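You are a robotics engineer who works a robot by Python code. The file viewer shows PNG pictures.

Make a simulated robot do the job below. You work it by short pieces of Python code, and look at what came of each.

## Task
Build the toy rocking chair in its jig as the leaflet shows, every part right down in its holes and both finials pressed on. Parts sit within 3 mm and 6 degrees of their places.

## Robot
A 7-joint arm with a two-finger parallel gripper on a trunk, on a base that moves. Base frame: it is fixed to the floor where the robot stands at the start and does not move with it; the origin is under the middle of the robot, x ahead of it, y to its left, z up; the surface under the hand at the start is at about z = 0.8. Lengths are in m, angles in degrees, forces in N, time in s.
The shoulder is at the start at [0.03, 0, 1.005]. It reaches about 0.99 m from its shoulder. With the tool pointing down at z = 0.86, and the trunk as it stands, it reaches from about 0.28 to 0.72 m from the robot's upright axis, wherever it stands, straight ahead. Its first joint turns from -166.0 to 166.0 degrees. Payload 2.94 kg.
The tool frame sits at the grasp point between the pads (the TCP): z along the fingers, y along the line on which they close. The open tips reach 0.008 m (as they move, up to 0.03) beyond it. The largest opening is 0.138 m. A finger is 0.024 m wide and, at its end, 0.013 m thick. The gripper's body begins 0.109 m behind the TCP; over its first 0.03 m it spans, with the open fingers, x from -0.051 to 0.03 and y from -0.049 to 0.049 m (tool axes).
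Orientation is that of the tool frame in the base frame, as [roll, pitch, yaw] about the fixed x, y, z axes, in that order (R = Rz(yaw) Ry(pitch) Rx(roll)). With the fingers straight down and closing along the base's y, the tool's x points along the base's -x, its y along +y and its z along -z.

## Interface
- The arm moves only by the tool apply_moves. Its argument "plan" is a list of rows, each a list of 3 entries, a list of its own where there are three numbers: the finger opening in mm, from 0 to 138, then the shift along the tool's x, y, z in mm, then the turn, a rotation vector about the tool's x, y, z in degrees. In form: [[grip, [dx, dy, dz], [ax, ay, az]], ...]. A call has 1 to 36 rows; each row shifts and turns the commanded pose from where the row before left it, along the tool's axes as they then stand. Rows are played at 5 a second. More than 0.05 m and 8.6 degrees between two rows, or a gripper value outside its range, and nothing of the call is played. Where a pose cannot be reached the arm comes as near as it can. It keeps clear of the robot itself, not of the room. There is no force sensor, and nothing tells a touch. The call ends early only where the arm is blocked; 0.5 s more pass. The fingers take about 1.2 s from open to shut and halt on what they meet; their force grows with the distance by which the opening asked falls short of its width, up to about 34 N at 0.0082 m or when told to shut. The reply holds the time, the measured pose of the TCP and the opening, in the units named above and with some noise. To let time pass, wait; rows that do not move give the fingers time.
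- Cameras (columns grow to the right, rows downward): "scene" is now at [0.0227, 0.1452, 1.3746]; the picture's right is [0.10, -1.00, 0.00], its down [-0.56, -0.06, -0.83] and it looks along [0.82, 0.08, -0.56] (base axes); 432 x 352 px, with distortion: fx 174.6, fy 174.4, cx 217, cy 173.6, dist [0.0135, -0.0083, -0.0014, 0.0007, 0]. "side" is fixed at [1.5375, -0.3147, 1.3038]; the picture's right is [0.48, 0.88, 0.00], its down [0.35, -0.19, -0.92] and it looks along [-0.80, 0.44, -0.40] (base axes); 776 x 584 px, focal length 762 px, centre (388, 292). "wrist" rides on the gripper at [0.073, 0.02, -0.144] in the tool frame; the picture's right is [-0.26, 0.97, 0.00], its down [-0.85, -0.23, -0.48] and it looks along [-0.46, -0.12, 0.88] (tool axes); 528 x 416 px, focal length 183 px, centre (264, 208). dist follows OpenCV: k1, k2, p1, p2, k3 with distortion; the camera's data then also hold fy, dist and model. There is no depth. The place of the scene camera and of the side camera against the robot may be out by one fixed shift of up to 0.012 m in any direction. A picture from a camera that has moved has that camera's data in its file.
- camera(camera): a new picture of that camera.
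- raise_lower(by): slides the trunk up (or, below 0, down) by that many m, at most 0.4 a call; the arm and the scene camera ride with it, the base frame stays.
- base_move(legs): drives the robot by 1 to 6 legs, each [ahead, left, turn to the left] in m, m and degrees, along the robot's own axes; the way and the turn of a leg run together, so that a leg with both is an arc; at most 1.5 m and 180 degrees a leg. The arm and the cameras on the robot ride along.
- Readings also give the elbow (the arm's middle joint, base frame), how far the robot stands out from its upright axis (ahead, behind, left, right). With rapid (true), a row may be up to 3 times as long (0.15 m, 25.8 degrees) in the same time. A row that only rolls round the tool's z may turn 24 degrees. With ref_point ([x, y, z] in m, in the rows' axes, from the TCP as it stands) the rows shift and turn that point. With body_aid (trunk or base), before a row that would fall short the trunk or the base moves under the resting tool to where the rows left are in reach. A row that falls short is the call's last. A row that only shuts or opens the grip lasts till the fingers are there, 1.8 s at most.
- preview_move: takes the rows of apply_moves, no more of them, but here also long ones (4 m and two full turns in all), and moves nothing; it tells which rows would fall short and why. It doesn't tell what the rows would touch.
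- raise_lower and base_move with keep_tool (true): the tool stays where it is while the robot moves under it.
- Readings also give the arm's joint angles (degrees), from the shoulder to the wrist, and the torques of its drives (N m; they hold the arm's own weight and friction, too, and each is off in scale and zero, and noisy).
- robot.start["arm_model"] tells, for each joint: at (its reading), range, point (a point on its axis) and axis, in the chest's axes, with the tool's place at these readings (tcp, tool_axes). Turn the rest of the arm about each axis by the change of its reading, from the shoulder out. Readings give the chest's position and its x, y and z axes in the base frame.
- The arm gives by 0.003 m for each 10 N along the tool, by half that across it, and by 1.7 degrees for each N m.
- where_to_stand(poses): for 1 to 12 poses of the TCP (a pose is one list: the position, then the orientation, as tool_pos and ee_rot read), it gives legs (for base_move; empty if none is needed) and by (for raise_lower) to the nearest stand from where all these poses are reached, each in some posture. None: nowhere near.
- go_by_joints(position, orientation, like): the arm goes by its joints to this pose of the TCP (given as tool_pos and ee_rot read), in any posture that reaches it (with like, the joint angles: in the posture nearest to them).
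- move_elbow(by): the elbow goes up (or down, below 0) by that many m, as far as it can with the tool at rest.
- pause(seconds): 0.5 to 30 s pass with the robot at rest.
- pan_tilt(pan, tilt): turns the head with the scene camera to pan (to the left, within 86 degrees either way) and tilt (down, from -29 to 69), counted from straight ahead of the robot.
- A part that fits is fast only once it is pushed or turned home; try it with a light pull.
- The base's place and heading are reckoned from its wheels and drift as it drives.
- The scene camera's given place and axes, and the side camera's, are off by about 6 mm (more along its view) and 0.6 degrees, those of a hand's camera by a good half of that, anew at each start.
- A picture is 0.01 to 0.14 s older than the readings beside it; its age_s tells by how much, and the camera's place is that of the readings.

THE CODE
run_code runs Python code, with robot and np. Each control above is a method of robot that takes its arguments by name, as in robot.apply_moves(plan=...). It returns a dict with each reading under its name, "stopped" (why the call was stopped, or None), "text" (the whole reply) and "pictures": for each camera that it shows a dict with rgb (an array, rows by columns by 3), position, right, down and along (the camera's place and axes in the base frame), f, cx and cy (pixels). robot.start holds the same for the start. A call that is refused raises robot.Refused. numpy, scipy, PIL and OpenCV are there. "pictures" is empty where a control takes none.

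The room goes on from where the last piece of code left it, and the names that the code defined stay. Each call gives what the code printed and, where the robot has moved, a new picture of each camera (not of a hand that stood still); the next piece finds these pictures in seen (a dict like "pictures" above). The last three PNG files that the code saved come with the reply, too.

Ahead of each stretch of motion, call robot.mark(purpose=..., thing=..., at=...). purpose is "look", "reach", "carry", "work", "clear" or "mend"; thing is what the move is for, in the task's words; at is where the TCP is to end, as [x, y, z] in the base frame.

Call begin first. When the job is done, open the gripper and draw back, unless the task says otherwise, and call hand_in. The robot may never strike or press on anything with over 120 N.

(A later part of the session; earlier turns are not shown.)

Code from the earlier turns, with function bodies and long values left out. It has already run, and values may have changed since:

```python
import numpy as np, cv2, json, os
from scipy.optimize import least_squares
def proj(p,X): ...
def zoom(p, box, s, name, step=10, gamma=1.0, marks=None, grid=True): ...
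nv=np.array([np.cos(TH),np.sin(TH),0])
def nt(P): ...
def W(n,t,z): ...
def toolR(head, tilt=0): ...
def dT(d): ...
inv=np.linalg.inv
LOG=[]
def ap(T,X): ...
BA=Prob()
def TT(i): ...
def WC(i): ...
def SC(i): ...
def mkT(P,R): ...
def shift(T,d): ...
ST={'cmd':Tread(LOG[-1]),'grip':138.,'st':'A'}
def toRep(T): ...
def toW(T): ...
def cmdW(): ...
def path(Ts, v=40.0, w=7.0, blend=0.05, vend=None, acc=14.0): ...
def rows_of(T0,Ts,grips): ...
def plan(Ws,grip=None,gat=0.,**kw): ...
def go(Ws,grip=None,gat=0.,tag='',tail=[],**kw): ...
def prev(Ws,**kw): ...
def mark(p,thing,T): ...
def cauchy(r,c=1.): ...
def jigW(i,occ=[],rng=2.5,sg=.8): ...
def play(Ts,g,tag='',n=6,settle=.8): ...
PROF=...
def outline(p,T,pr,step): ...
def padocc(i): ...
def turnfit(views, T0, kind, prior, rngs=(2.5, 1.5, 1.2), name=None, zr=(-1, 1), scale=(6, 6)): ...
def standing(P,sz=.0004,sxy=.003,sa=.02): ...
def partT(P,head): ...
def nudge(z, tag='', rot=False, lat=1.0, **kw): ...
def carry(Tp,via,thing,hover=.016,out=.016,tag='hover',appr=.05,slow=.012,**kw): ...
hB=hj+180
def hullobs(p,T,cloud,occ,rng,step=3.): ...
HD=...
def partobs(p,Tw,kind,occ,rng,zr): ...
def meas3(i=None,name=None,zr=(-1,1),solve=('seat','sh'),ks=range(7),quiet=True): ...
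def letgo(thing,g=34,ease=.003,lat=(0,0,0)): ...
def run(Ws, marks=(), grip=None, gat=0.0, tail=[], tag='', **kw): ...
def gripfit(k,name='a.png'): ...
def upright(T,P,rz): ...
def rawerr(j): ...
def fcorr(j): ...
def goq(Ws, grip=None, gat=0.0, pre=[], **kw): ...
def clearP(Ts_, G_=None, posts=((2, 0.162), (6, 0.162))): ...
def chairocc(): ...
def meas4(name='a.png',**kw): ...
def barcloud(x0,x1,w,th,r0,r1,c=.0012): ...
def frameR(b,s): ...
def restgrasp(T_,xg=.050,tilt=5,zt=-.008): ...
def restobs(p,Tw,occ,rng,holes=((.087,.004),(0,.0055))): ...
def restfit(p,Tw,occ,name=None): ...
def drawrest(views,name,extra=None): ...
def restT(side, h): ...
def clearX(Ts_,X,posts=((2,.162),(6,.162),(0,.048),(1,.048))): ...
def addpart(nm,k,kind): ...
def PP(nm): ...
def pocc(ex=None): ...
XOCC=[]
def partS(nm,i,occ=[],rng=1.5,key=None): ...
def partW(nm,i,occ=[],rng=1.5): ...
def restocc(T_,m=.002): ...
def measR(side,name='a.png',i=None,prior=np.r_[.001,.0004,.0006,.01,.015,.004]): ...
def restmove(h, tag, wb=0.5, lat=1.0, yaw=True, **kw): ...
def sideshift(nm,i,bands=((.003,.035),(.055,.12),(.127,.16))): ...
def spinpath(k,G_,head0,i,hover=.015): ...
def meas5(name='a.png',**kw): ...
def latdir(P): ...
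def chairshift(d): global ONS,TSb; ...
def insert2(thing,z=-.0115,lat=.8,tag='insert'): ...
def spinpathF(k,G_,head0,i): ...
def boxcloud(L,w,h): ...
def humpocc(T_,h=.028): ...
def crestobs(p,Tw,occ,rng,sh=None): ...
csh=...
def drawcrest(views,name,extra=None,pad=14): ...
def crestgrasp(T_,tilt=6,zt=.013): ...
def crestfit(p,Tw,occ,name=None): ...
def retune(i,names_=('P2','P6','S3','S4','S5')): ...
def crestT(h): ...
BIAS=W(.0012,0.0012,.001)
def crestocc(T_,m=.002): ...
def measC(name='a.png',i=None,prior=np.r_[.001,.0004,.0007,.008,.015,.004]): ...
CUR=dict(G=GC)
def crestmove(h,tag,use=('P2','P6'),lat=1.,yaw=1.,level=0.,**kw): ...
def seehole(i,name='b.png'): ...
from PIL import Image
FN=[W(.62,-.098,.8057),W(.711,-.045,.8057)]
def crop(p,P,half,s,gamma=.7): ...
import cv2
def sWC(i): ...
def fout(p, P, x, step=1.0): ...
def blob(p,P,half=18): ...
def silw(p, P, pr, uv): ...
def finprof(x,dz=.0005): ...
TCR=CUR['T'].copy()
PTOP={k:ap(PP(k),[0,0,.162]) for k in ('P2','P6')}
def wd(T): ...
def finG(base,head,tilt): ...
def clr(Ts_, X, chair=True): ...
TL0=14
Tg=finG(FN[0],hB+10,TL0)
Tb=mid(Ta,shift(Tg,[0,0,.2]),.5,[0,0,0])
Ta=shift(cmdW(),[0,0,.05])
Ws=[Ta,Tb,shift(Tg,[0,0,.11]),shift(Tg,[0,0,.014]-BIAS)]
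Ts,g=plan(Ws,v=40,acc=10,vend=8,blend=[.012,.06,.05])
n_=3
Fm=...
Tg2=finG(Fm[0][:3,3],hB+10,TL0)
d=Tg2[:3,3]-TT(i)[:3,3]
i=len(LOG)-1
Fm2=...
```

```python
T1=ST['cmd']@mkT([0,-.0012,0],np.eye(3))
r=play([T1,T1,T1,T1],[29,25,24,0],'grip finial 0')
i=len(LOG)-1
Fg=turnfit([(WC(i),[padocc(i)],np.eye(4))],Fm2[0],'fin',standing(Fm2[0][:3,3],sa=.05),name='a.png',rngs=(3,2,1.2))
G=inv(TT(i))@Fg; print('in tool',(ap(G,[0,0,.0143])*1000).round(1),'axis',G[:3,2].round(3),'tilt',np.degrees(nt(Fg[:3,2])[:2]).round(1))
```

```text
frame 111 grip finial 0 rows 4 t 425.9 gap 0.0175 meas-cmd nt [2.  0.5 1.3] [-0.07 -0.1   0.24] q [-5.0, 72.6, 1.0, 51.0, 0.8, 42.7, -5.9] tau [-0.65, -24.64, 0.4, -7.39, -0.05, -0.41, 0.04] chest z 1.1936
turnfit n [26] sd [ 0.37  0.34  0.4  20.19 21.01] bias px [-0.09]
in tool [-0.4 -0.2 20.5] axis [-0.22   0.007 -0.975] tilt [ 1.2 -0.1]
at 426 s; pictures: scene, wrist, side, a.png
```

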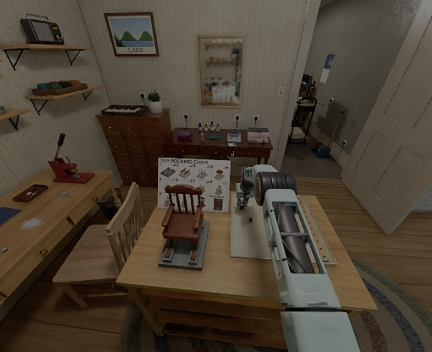

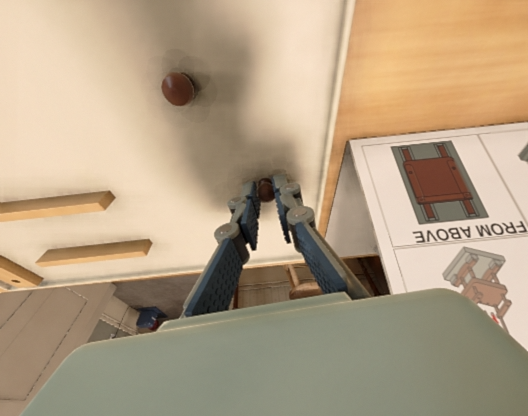

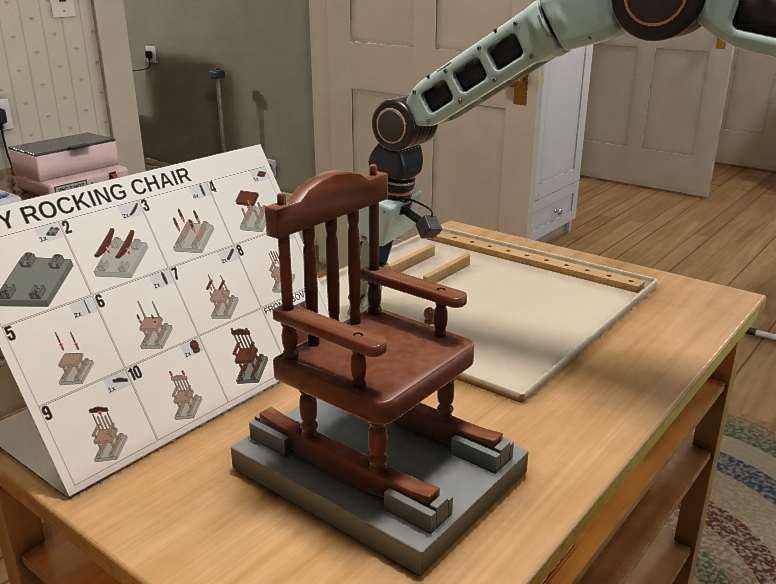

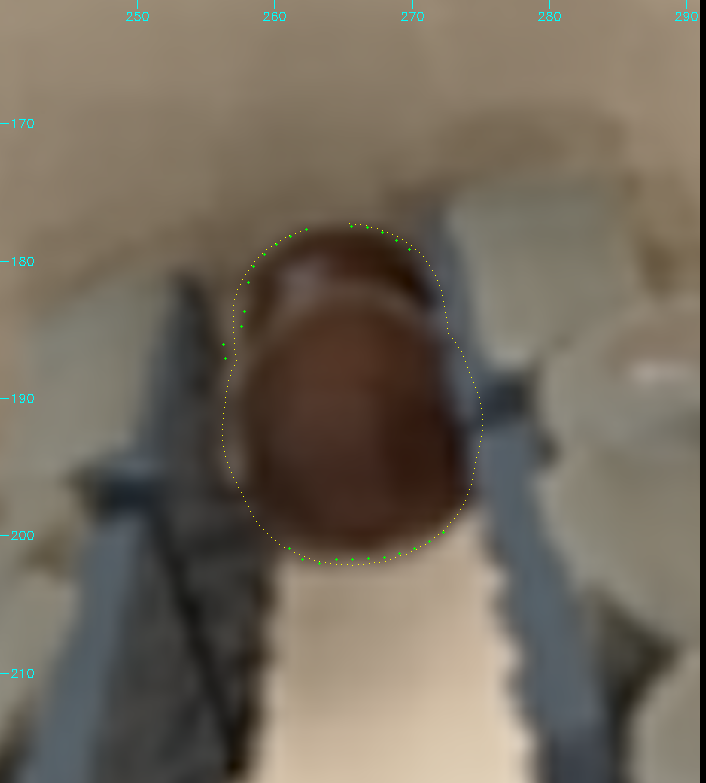

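```python
def finhold(F,i):
    c=ap(F,[0,0,.0143]); G=inv(TT(i))@mkT(c-[0,0,.0143],np.eye(3)); G[1,3]-=ap(G,[0,0,.0143])[1]
    x=np.array([1.,0,0]); z=G[:3,2]; x=x-z*(x@z); x/=np.linalg.norm(x); G[:3,:3]=np.c_[x,np.cross(z,x),z]; return G
G=finhold(Fg,i); CRS=dict(CUR); CUR.clear(); CUR.update(G=G,G0=G.copy(),kind='fin',post='P2')
def finT(P,head): # tool pose that stands the held finial at P
    return partT(P,head+180)@inv(CUR['G'])
Tp=finT(PTOP['P2'],hB+90); print(np.round(Tp[:3,:3]-toolR(hB+90,TL0),3).max(),nt(Tp[:3,3]))
via=[finT(W(.665,-.105,.95),hB+22),finT(W(.775,-.20,1.165),hB+68)]
Ts,_=path([toRep(shift(cmdW(),[0,0,.016]))]+[toRep(T) for T in via+[shift(Tp,[0,0,.04]),shift(Tp,[0,0,.027])]],vend=11,acc=16,blend=[.05,.06,.012]); Tw_=[toW(T) for T in Ts]
print(len(Ts),clr(Tw_,np.vstack([HD,ap(G,[[0,0,0]])])),np.round([wd(T) for T in Tw_],3),[(nt(ap(T@G,[0,0,0]))*1000).round().astype(int).tolist() for T in Tw_[-9:]])
prev([shift(cmdW(),[0,0,.016])]+via+[shift(Tp,[0,0,.04]),shift(Tp,[0,0,.017])],blend=[.004,.05,.06,.012])
```

```text
0.002 [ 0.81806824 -0.41991606  1.14332418]
19 (array([0.163, 0.163, 0.158, 0.16 , 0.165, 0.148, 0.13 , 0.113, 0.091, 0.072, 0.058, 0.047, 0.039, 0.034, 0.029, 0.026, 0.024, 0.016, 0.01 ]), array([0.029, 0.027, 0.035, 0.059, 0.088, 0.109, 0.124, 0.146, 0.172, 0.201, 0.224, 0.24 , 0.247, 0.253, 0.258, 0.263, 0.266, 0.263, 0.26 ])) [0.666 0.657 0.644 0.633 0.624 0.618 0.614 0.612 0.614 0.618 0.623 0.629 0.635 0.644 0.654 0.667 0.677 0.679 0.677] [[769, -204, 1148], [780, -233, 1160], [788, -270, 1160], [796, -309, 1157], [803, -348, 1155], [811, -387, 1152], [816, -414, 1150], [818, -425, 1142], [818, -425, 1136]]
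20 every row is in reach
at 426 s; pictures: scene, wrist, side
```

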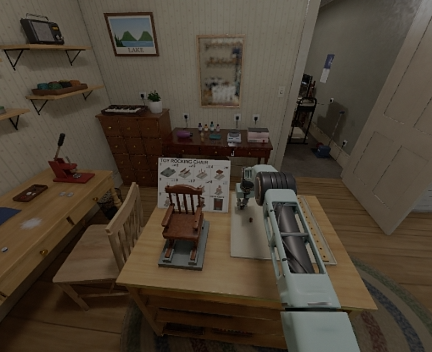

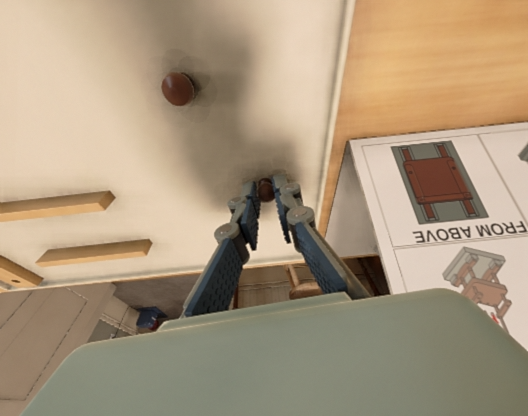

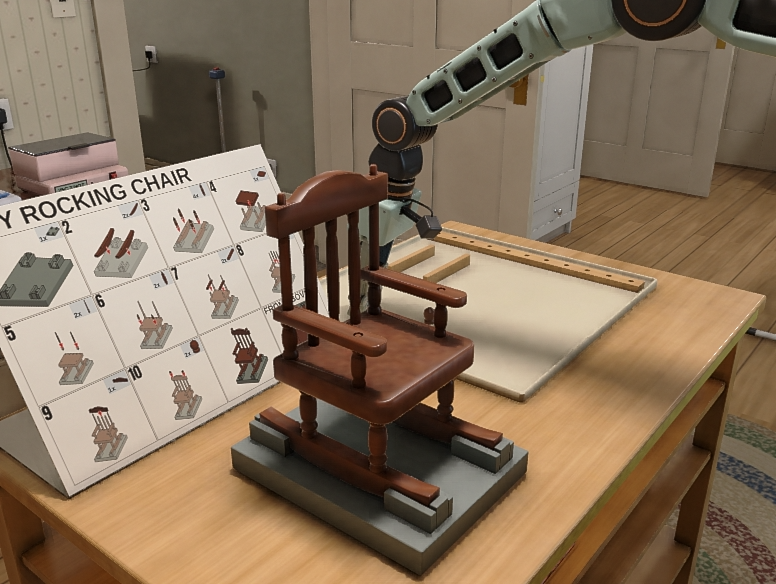

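```python
r=carry(Tp,via,'finial',hover=.017,out=.012,appr=.023,slow=.01,blend=[.05,.06,.012],tag='finial over far post')
```

```text
frame 112 finial over far post rows 26 t 432.3 gap 0.0175 meas-cmd nt [ 2.3 -0.1  1.2] [ 0.01 -0.06 -0.06] q [-22.0, 47.1, 23.6, 49.3, -6.0, 77.7, -52.1] tau [-0.29, -21.54, 2.61, -7.56, 0.3, -0.3, 0.06] chest z 1.1935
at 432 s; pictures: scene, wrist, side
```

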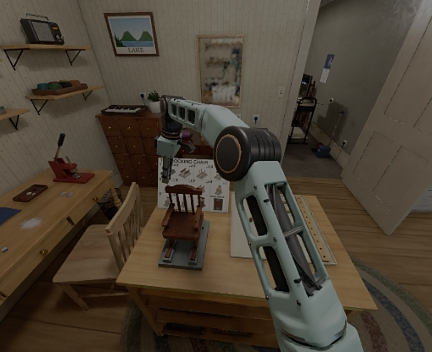

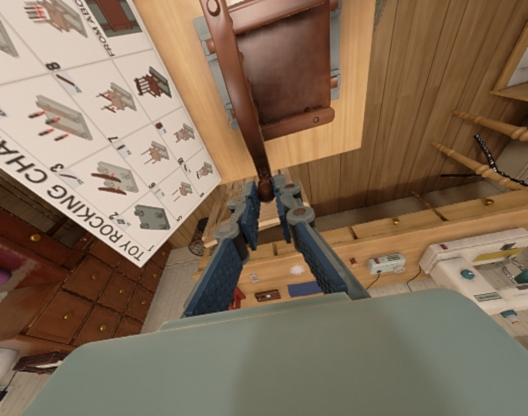

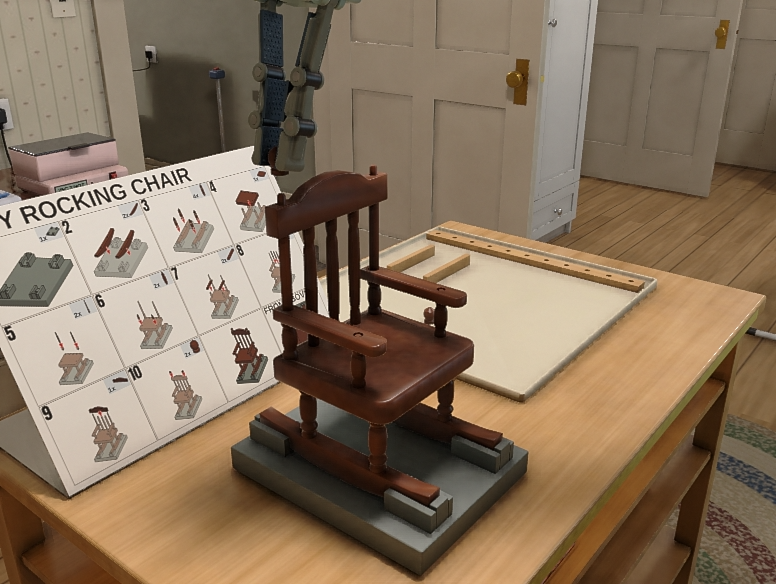

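```python
i=len(LOG)-1
def ovl(p,box,s,Tf,Tc,Ps):
    c=zoom(p,box,s,None,gamma=.65)
    def dots(X,col):
        for q in proj(p,X): cv2.circle(c,tuple(int(v) for v in (q-box[:2])*s),0,col,-1)
    if Tf is not None: dots(outline(p,Tf,PROF['fin'],.3)[0],(255,255,0))
    a_=np.linspace(0,2*np.pi,60)
    for P_ in Ps: 
        dots(P_+np.c_[np.cos(a_)*.0028,np.sin(a_)*.0028,0*a_],(0,255,255)); dots(P_+np.c_[np.cos(a_)*.0035,np.sin(a_)*.0035,0*a_-.010],(0,255,255))
    if Tc is not None:
        cs=np.array([[-1,-1],[1,-1],[1,1],[-1,1],[-1,-1]])*csh[:2]
        for a,b in zip(cs[:-1],cs[1:]): f=np.linspace(0,1,200 if a[0]!=b[0] else 25)[:,None]; dots(ap(Tc,np.c_[a*(1-f)+b*f,csh[2]+0*f]),(0,255,0))
    return c
def showF(i,name='a.png',Tf=None,Tc=None,P_=None):
    Tf=TT(i)@CUR['G'] if Tf is None else Tf; P_=PTOP[CUR['post']] if P_ is None else P_; ims=[]
    for p in (WC(i),SC(i)):
        u=proj(p,((P_+ap(Tf,[0,0,.01]))/2)[None])[0].astype(int); ims.append(ovl(p,[u[0]-28,u[1]-32,u[0]+28,u[1]+32],16,Tf,TCR if Tc is None else Tc,[P_]))
    Image.fromarray(np.hstack(ims)).save(name)
po=[crestocc(TCR)]+pocc()
for rng in (2.5,1.5):
    nj=len(jigW(i,chairocc()+po+XOCC,rng=rng)); BA.solve(['f%d'%i])
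print(nj,(BA.v['f%d'%i]*1000).round(1)); showF(i)
print((nt(ap(TT(i)@CUR['G'],[0,0,0])-PTOP['P2'])*1000).round(1))
```

```text
56 [ 0.4 -0.5  0.   0.9  0.5 -0.5]
[ 0.5 -0.8 17.1]
at 432 s; pictures: a.png
```

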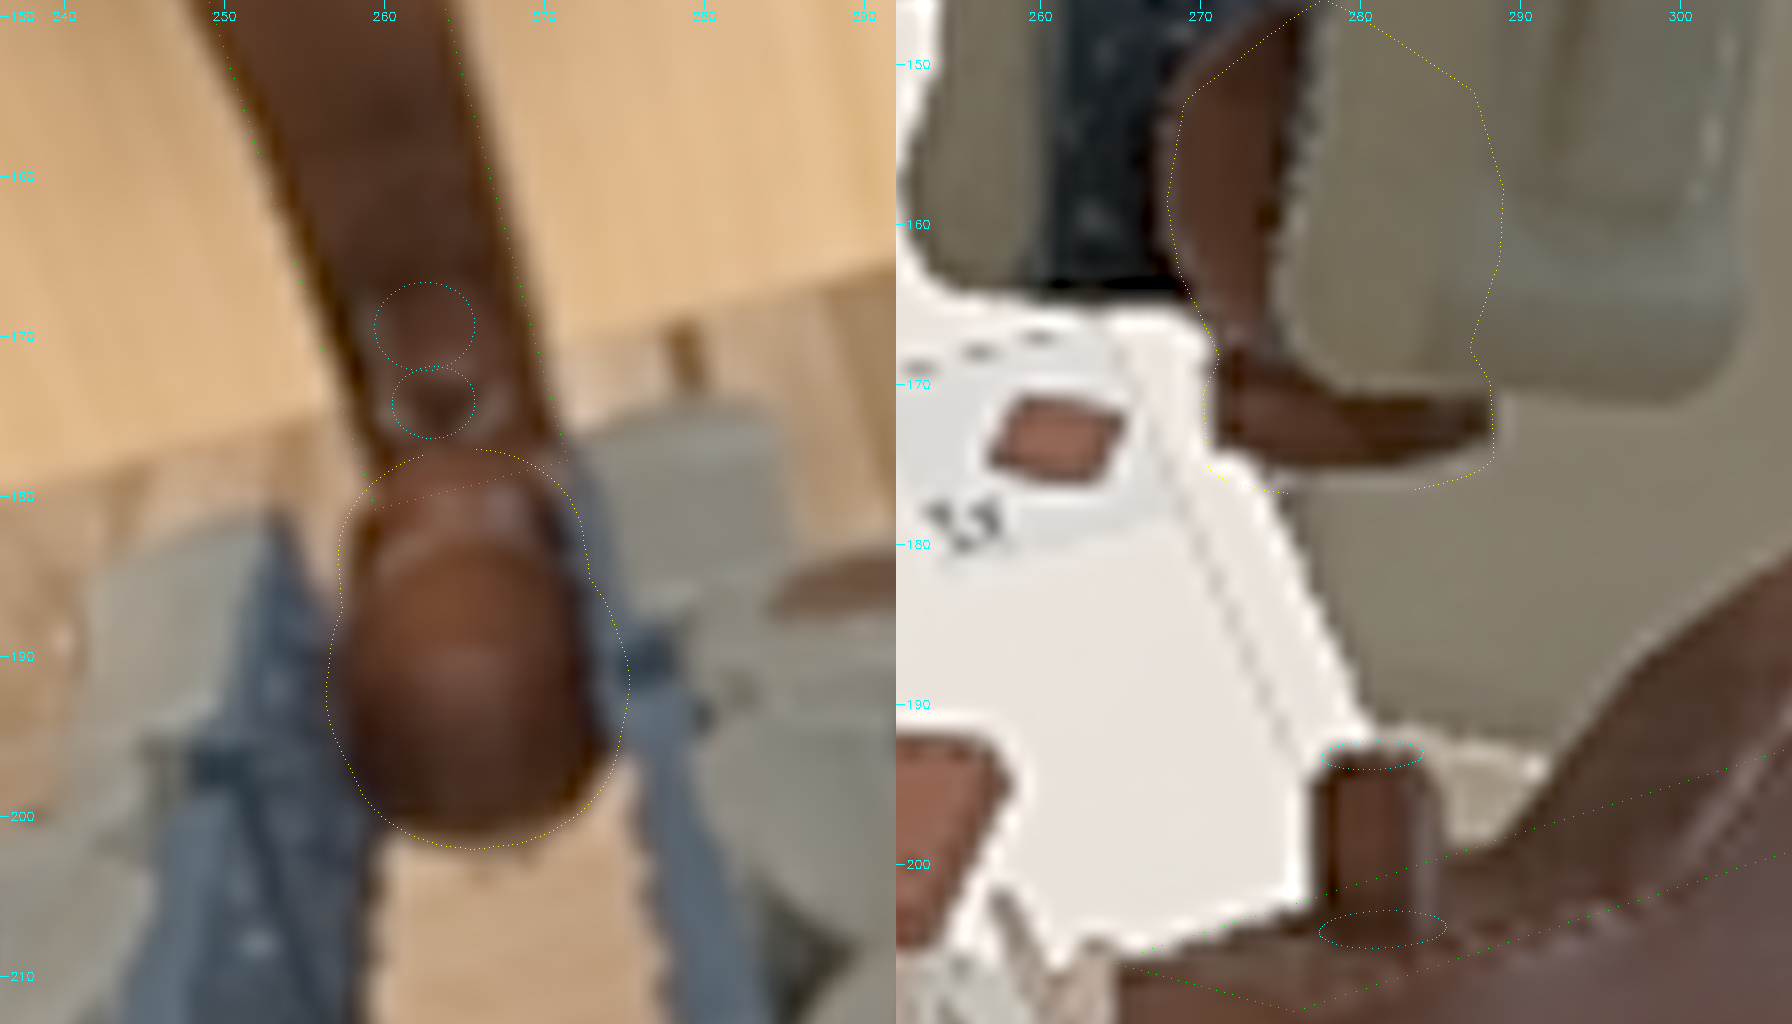

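```python
PROF['tip']=(np.array([-.0125,-.009,-.006,-.003,-.001,-.0005,0.]),np.array([.0035,.0035,.0035,.0035,.0035,.00315,.0028]))
def finocc(Tf,m=.001): return (Tf,[((-.0085-m,-.0085-m,-m),(.0085+m,.0085+m,.024))])
def padocc2(i):
    g=LOG[i]['r']['finger_gap']/2; B=[]
    for s_ in (-1,1):
        for (y0,y1,z0,z1,xw) in ((g-.0005,g+.014,-.002,.0298,.013),(g-.001,g+.024,-.07,.002,.0155)):
            y=sorted([s_*y0,s_*y1]); B.append(((-xw,y[0],z0),(xw,y[1],z1)))
    return (TT(i),B)
def measF(name='a.png',i=None,wpost=None,usepost=True,gprior=(.0006,.00025,.0007,.015,.025),jig=False):
    i=len(LOG)-1 if i is None else i; c=CUR; pw_,ps_=WC(i),SC(i); Tt=TT(i); pc=mkT([0,0,.0143],np.eye(3)); G0=c['G']; P0=PTOP[c['post']]
    # x: finial in tool (5), hand's error (3), post's shift (3), biases (3)
    x=np.zeros(14); Gof=lambda x:G0@pc@dT(np.r_[x[:5],0])@inv(pc); Fw=lambda x:shift(Tt@Gof(x),x[5:8]); B_=boxcloud(*csh[:3])
    pts=lambda o:B_[o['a']]*(1-o['f'][:,None])+B_[o['b']]*o['f'][:,None]
    for rng in (2.,1.4,1.1):
        Tf=Fw(x); Pp=P0+x[8:11]; Tc=shift(TCR,x[8:11]*[1,1,0]); oc=[padocc2(i)]
        fw=partobs(pw_,shift(Tf,-x[5:8]),'fin',oc,rng,(.006,1)); fs=partobs(ps_,Tf,'fin',oc+[crestocc(Tc,0)],rng,(-1,1))
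        if c.get('low',0): k_=ap(Tf,fs[0])[:,2]>Pp[2]+.001; k_|=np.abs(fs[2][:,0])>.5; fs=[a[k_] for a in fs]
        pp=partobs(ps_,mkT(Pp,np.eye(3)),'tip',oc+[finocc(Tf)],rng,(-.009,1))
        ow=hullobs(pw_,shift(Tc,-x[5:8]),B_,[padocc(i),finocc(shift(Tf,-x[5:8]))],rng,2); Xc=pts(ow); Xw=ap(Tc,Xc)
        k_=np.linalg.norm((Xw-Pp)[:,:2],axis=1)<.03
        def f(x):
            Tf=Fw(x); Pp=P0+x[8:11]
            r=[cauchy(np.sum((proj(pw_,ap(Tf,fw[0])-x[5:8])-fw[1])*fw[2],1)+x[11]*1000,.4)*fw[3]/.6,
               cauchy(np.sum((proj(ps_,ap(Tf,fs[0]))-fs[1])*fs[2],1)+x[12]*1000,.4)*fs[3]/.6,
               x[:5]/gprior,x[5:8]/.0008,x[8:11]/[.0007,.0007,.0004],(x[11:]*1000+[.2,.1,.2])/.2]
            if len(pp[0]): r.append(cauchy(np.sum((proj(ps_,Pp+pp[0])-pp[1])*pp[2],1),.4)*pp[3]/.6)
            if k_.any(): r.append(cauchy(np.sum((proj(pw_,ap(TCR,Xc[k_])+x[8:11]*[1,1,0]-x[5:8])-ow['uv'][k_])*ow['n'][k_],1)+x[13]*1000,.4)/1.2)
            if wpost is not None: r.append((proj(pw_,(Pp-x[5:8])[None])[0]-wpost)/.3)
            return np.concatenate(r)
        s=least_squares(f,x,x_scale=1e-3); x=s.x
    Tf=Fw(x); Pp=P0+x[8:11]; c['T']=Tf; c['d']=Tf[:3,3]-Pp; c['P']=Pp; c['x']=x; c['Gm']=Gof(x)
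    C=np.linalg.inv(s.jac.T@s.jac); J=np.stack([nt((Fw(x+e)[:3,3]-(x+e)[8:11])-(Tf[:3,3]-x[8:11]))/1e-5 for e in np.eye(14)*1e-5],1)
    print('n',len(fw[0]),len(fs[0]),len(pp[0]),k_.sum(),'x',(x*1000).round(1)); print('d',(nt(c['d'])*1000).round(2),'+-',(np.sqrt(np.diag(J@C@J.T))*1000).round(2),'tilt',np.degrees(nt(Tf[:3,2])[:2]).round(1))
    if name:
        ims=[]
        for p,sh_,obs in ((pw_,-x[5:8],[fw[1],ow['uv'][k_]]),(ps_,np.zeros(3),[fs[1],pp[1]])):
            u=proj(p,((Pp+ap(Tf,[0,0,.01]))/2)[None])[0].astype(int); box=[u[0]-28,u[1]-32,u[0]+28,u[1]+32]; im=ovl(p,box,16,shift(Tf,sh_),shift(TCR,x[8:11]*[1,1,0]+sh_),[Pp+sh_])
            for o in obs:
                for q in o: cv2.circle(im,tuple(int(v) for v in (q-box[:2])*16),2,(255,0,255),-1)
            ims.append(im)
        Image.fromarray(np.hstack(ims)).save(name)
measF(None); measF('a.png',wpost=np.array([263.5,174.2]))
```

```text
n 16 34 17 46 x [ -0.1   0.1   0.5  -4.9 -14.4   0.   -0.4   0.7  -0.2  -0.3  -0.2  -0.2  -0.1  -0.1]
d [ 0.69 -0.71 18.5 ] +- [0.38 0.56 0.33] tilt [-0.3 -0.9]
n 16 34 16 46 x [ -0.1   0.1   0.5  -3.7 -10.7  -0.3  -0.1   0.6  -0.   -0.5  -0.2  -0.2  -0.1  -0.2]
d [ 0.38 -0.27 18.32] +- [0.35 0.49 0.31] tilt [-0.2 -0.7]
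at 432 s; pictures: a.png
```

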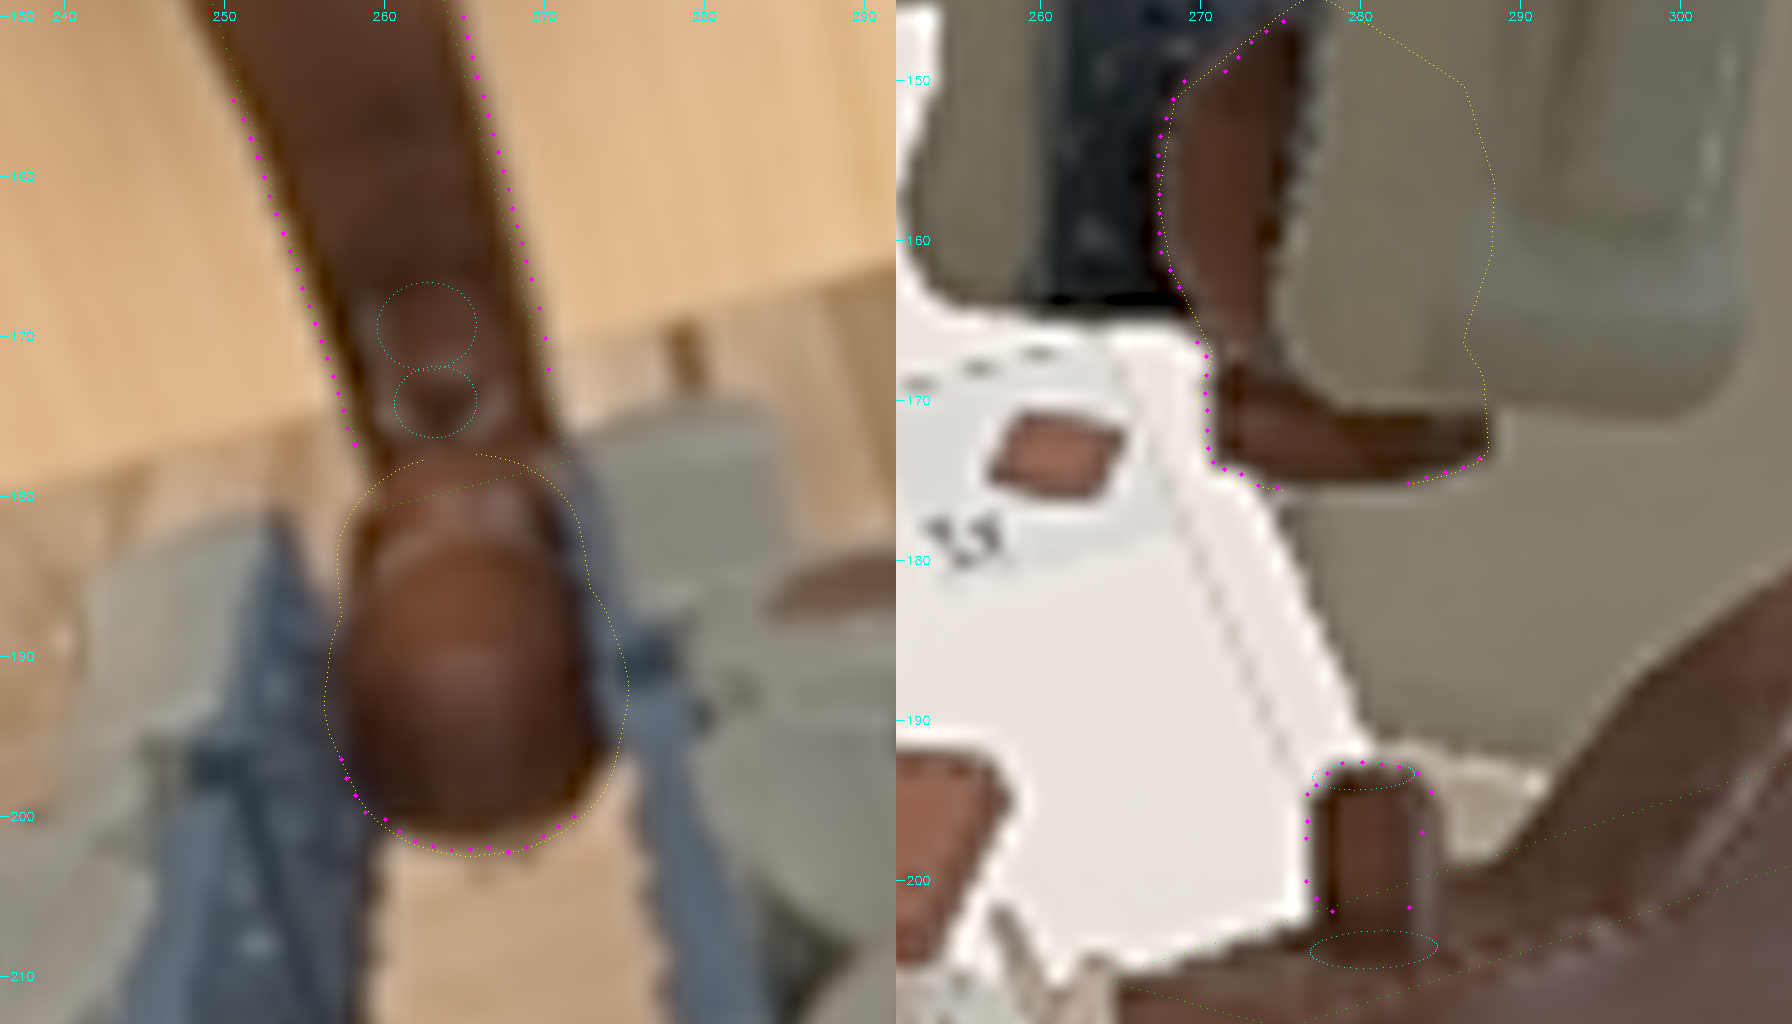

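```python
CUR['G']=CUR['Gm']; mark('carry','finial',shift(cmdW(),[0,0,-.016]))
r=nudge(.0025,'finial near post',v=6,acc=4,vend=3)
i=len(LOG)-1
for rng in (2.5,1.5):
    nj=len(jigW(i,chairocc()+po+XOCC,rng=rng)); BA.solve(['f%d'%i])
print(nj,(BA.v['f%d'%i]*1000).round(1)); CUR['low']=1; measF()
```

```text
frame 113 finial near post rows 5 t 434.3 gap 0.0175 meas-cmd nt [ 2.1 -0.5  1.7] [ 0.01 -0.08 -0.09] q [-21.5, 47.2, 23.5, 51.9, -6.0, 75.1, -52.3] tau [-0.92, -21.58, 2.8, -7.51, 0.29, -0.23, 0.05] chest z 1.1935
52 [ 0.6 -0.4  0.1  0.7  0.7 -0.2]
n 16 25 8 43 x [ 0.2  0.   0.  -5.  -7.8  0.2  0.3  0.1 -0.2 -0.4 -0.1 -0.2 -0.1 -0.2]
d [0.71 0.18 2.27] +- [0.38 0.6  0.5 ] tilt [-0.5 -1.1]
at 434 s; pictures: scene, wrist, side, a.png
```

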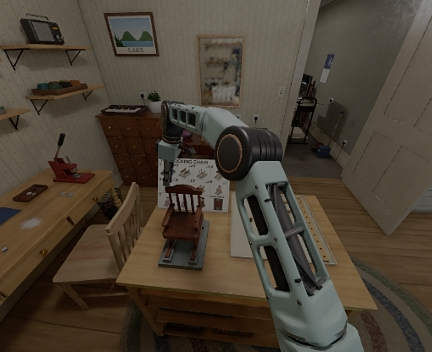

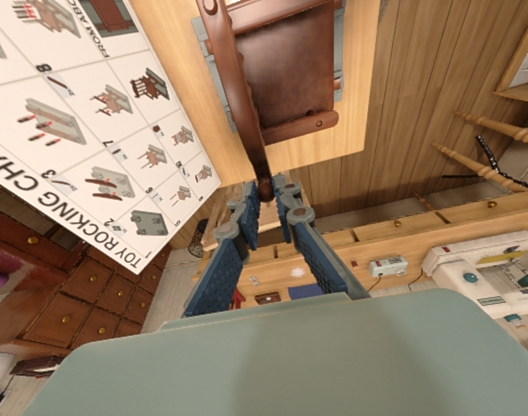

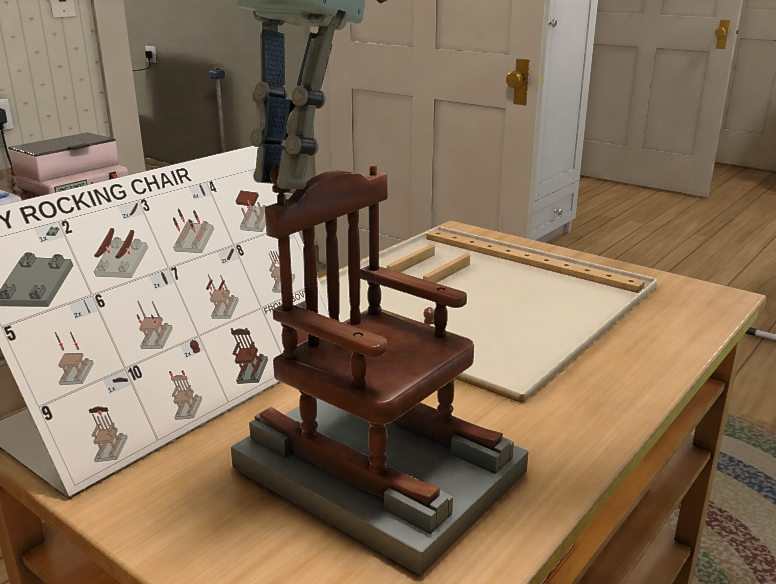

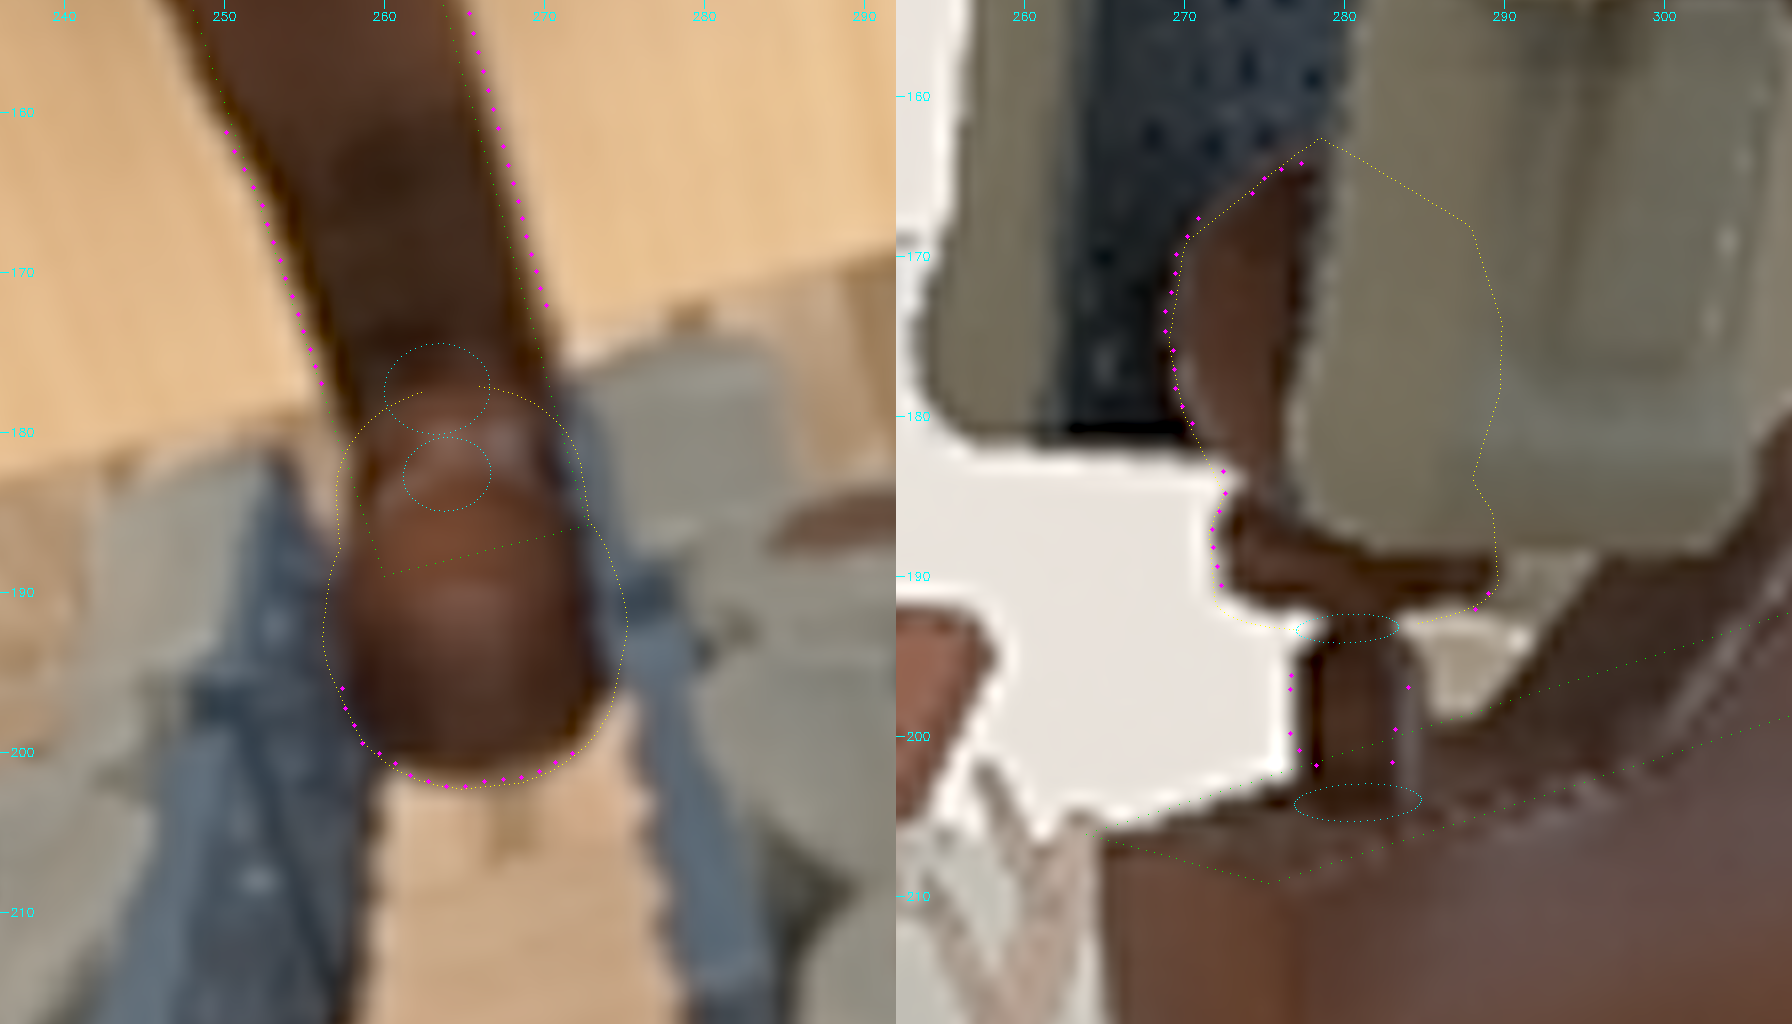

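```python
def fstate(tag=''):
    i=len(LOG)-1; print(tag,'tau',ST['r']['joint torques'],'err',(nt(rawerr(i))*1000).round(1),'gap',ST['r']['finger_gap'])
def floc(name='a.png',**kw):
    i=len(LOG)-1
    for rng in (2.5,1.5):
        nj=len(jigW(i,chairocc()+po+XOCC,rng=rng)); BA.solve(['f%d'%i])
    measF(name,**kw)
mark('work','finial',shift(cmdW(),[0,0,-.0125]))
T1=shift(cmdW(),-.0003*nv)
r=go([shift(T1,[0,0,-.0008]),shift(T1,[0,0,-.0075])],v=2.5,acc=2,vend=2.5,blend=.0005,tag='finial on tenon'); floc()
```

```text
frame 114 finial on tenon rows 4 t 436.1 gap 0.0175 meas-cmd nt [2.1 0.6 1. ] [ 0.02 -0.07 -0.04] q [-21.4, 47.4, 23.5, 52.8, -6.0, 74.0, -52.4] tau [-0.44, -21.31, 2.92, -7.62, 0.24, -0.32, 0.08] chest z 1.1935
n 16 21 0 34 x [ 0.1  0.1 -0.1 -5.5 -7.5  0.2 -0.2  0.2 -0.3 -0.1 -0.  -0.2 -0.1 -0.1]
d [-0.    0.12 -5.84] +- [0.4  0.91 0.67] tilt [-0.5 -1.1]
at 436 s; pictures: scene, wrist, side, a.png
```

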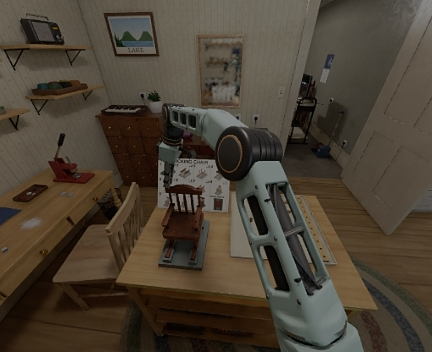

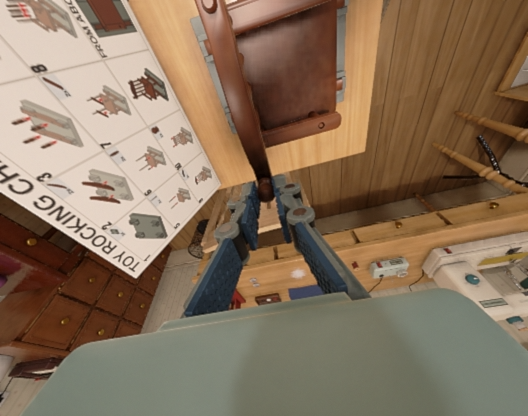

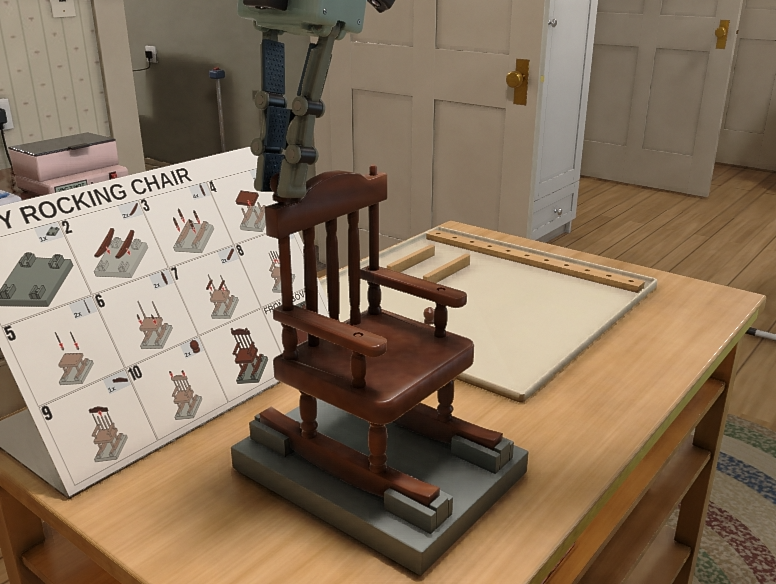

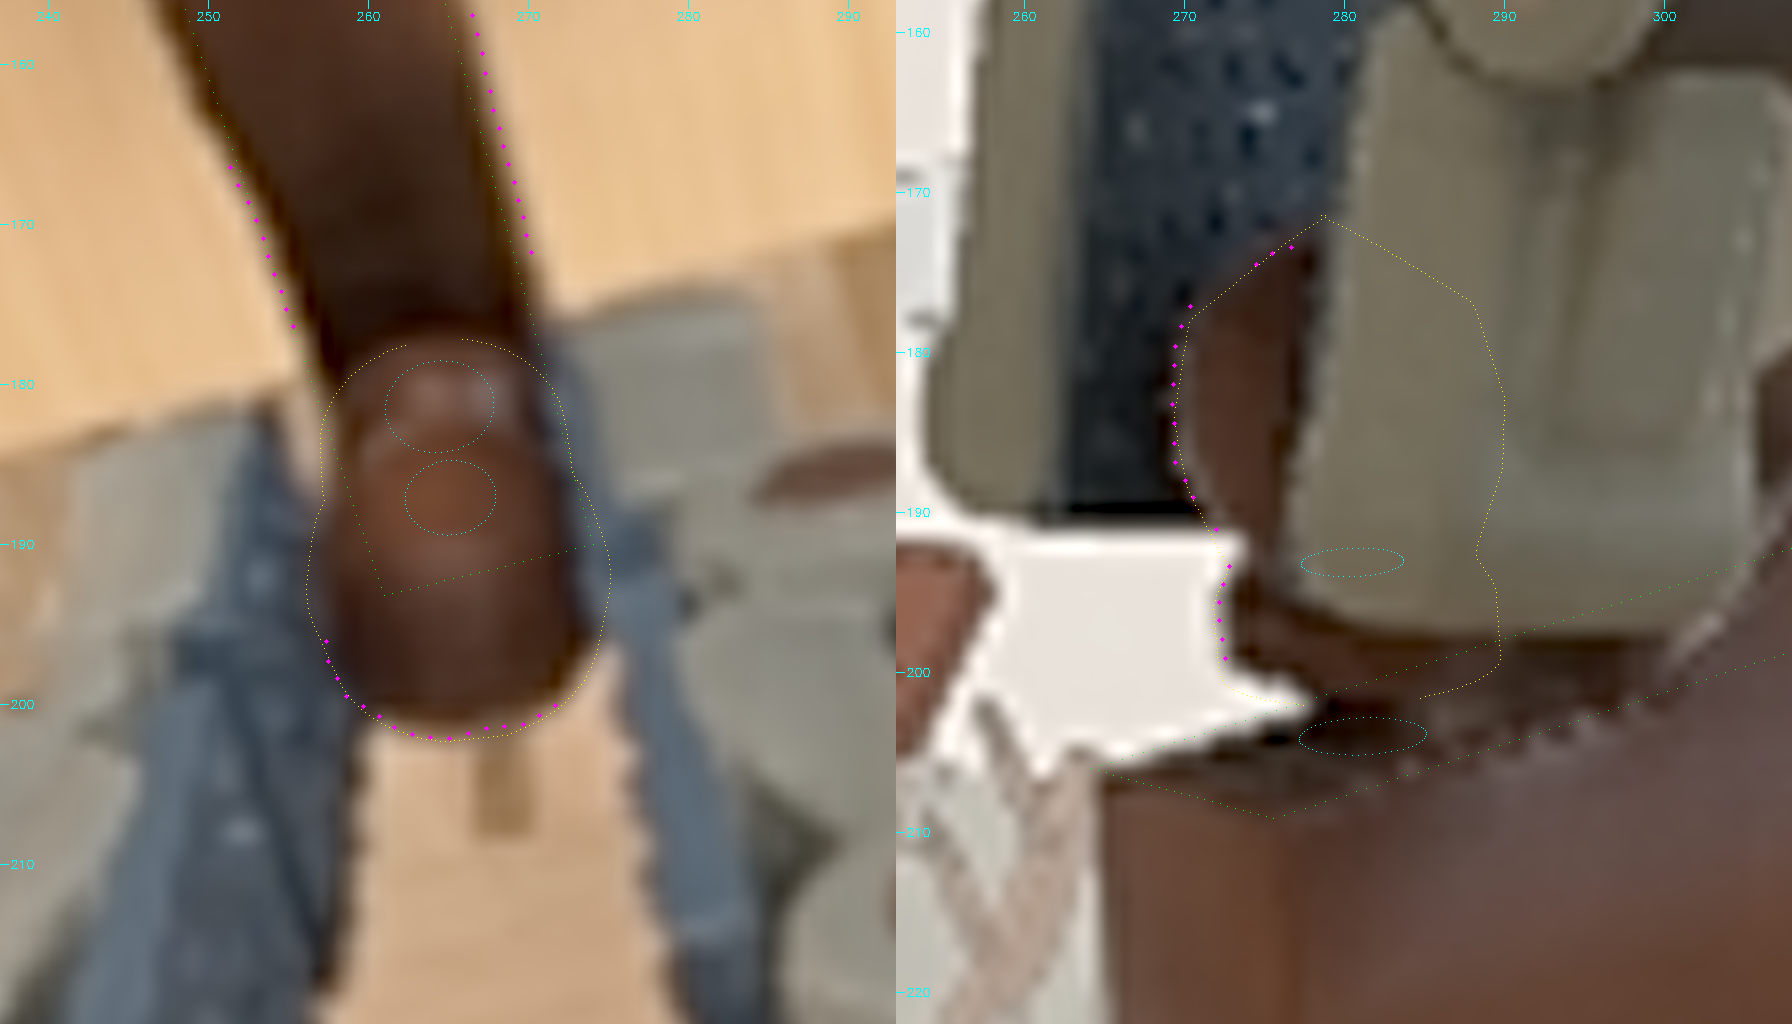

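```python
r=go([shift(cmdW(),[0,0,-.0082])],v=2.5,acc=2,vend=2.5,tag='press finial'); floc()
```

```text
frame 115 press finial rows 5 t 438.1 gap 0.0175 meas-cmd nt [2.5 1.3 4.4] [-0.2   0.16  0.01] q [-21.1, 47.3, 23.6, 53.9, -5.9, 72.9, -52.6] tau [-0.17, -17.43, 1.88, -5.2, -0.15, -0.08, 0.08] chest z 1.1939
n 15 21 0 32 x [ 0.2  0.1  0.  -0.5  9.4  0.1 -0.4  0.5 -0.4 -0.2 -0.  -0.2 -0.1 -0.2]
d [ 0.35  0.28 -9.88] +- [0.4  0.91 0.69] tilt [-0.1  0.1]
at 438 s; pictures: scene, wrist, side, a.png
```

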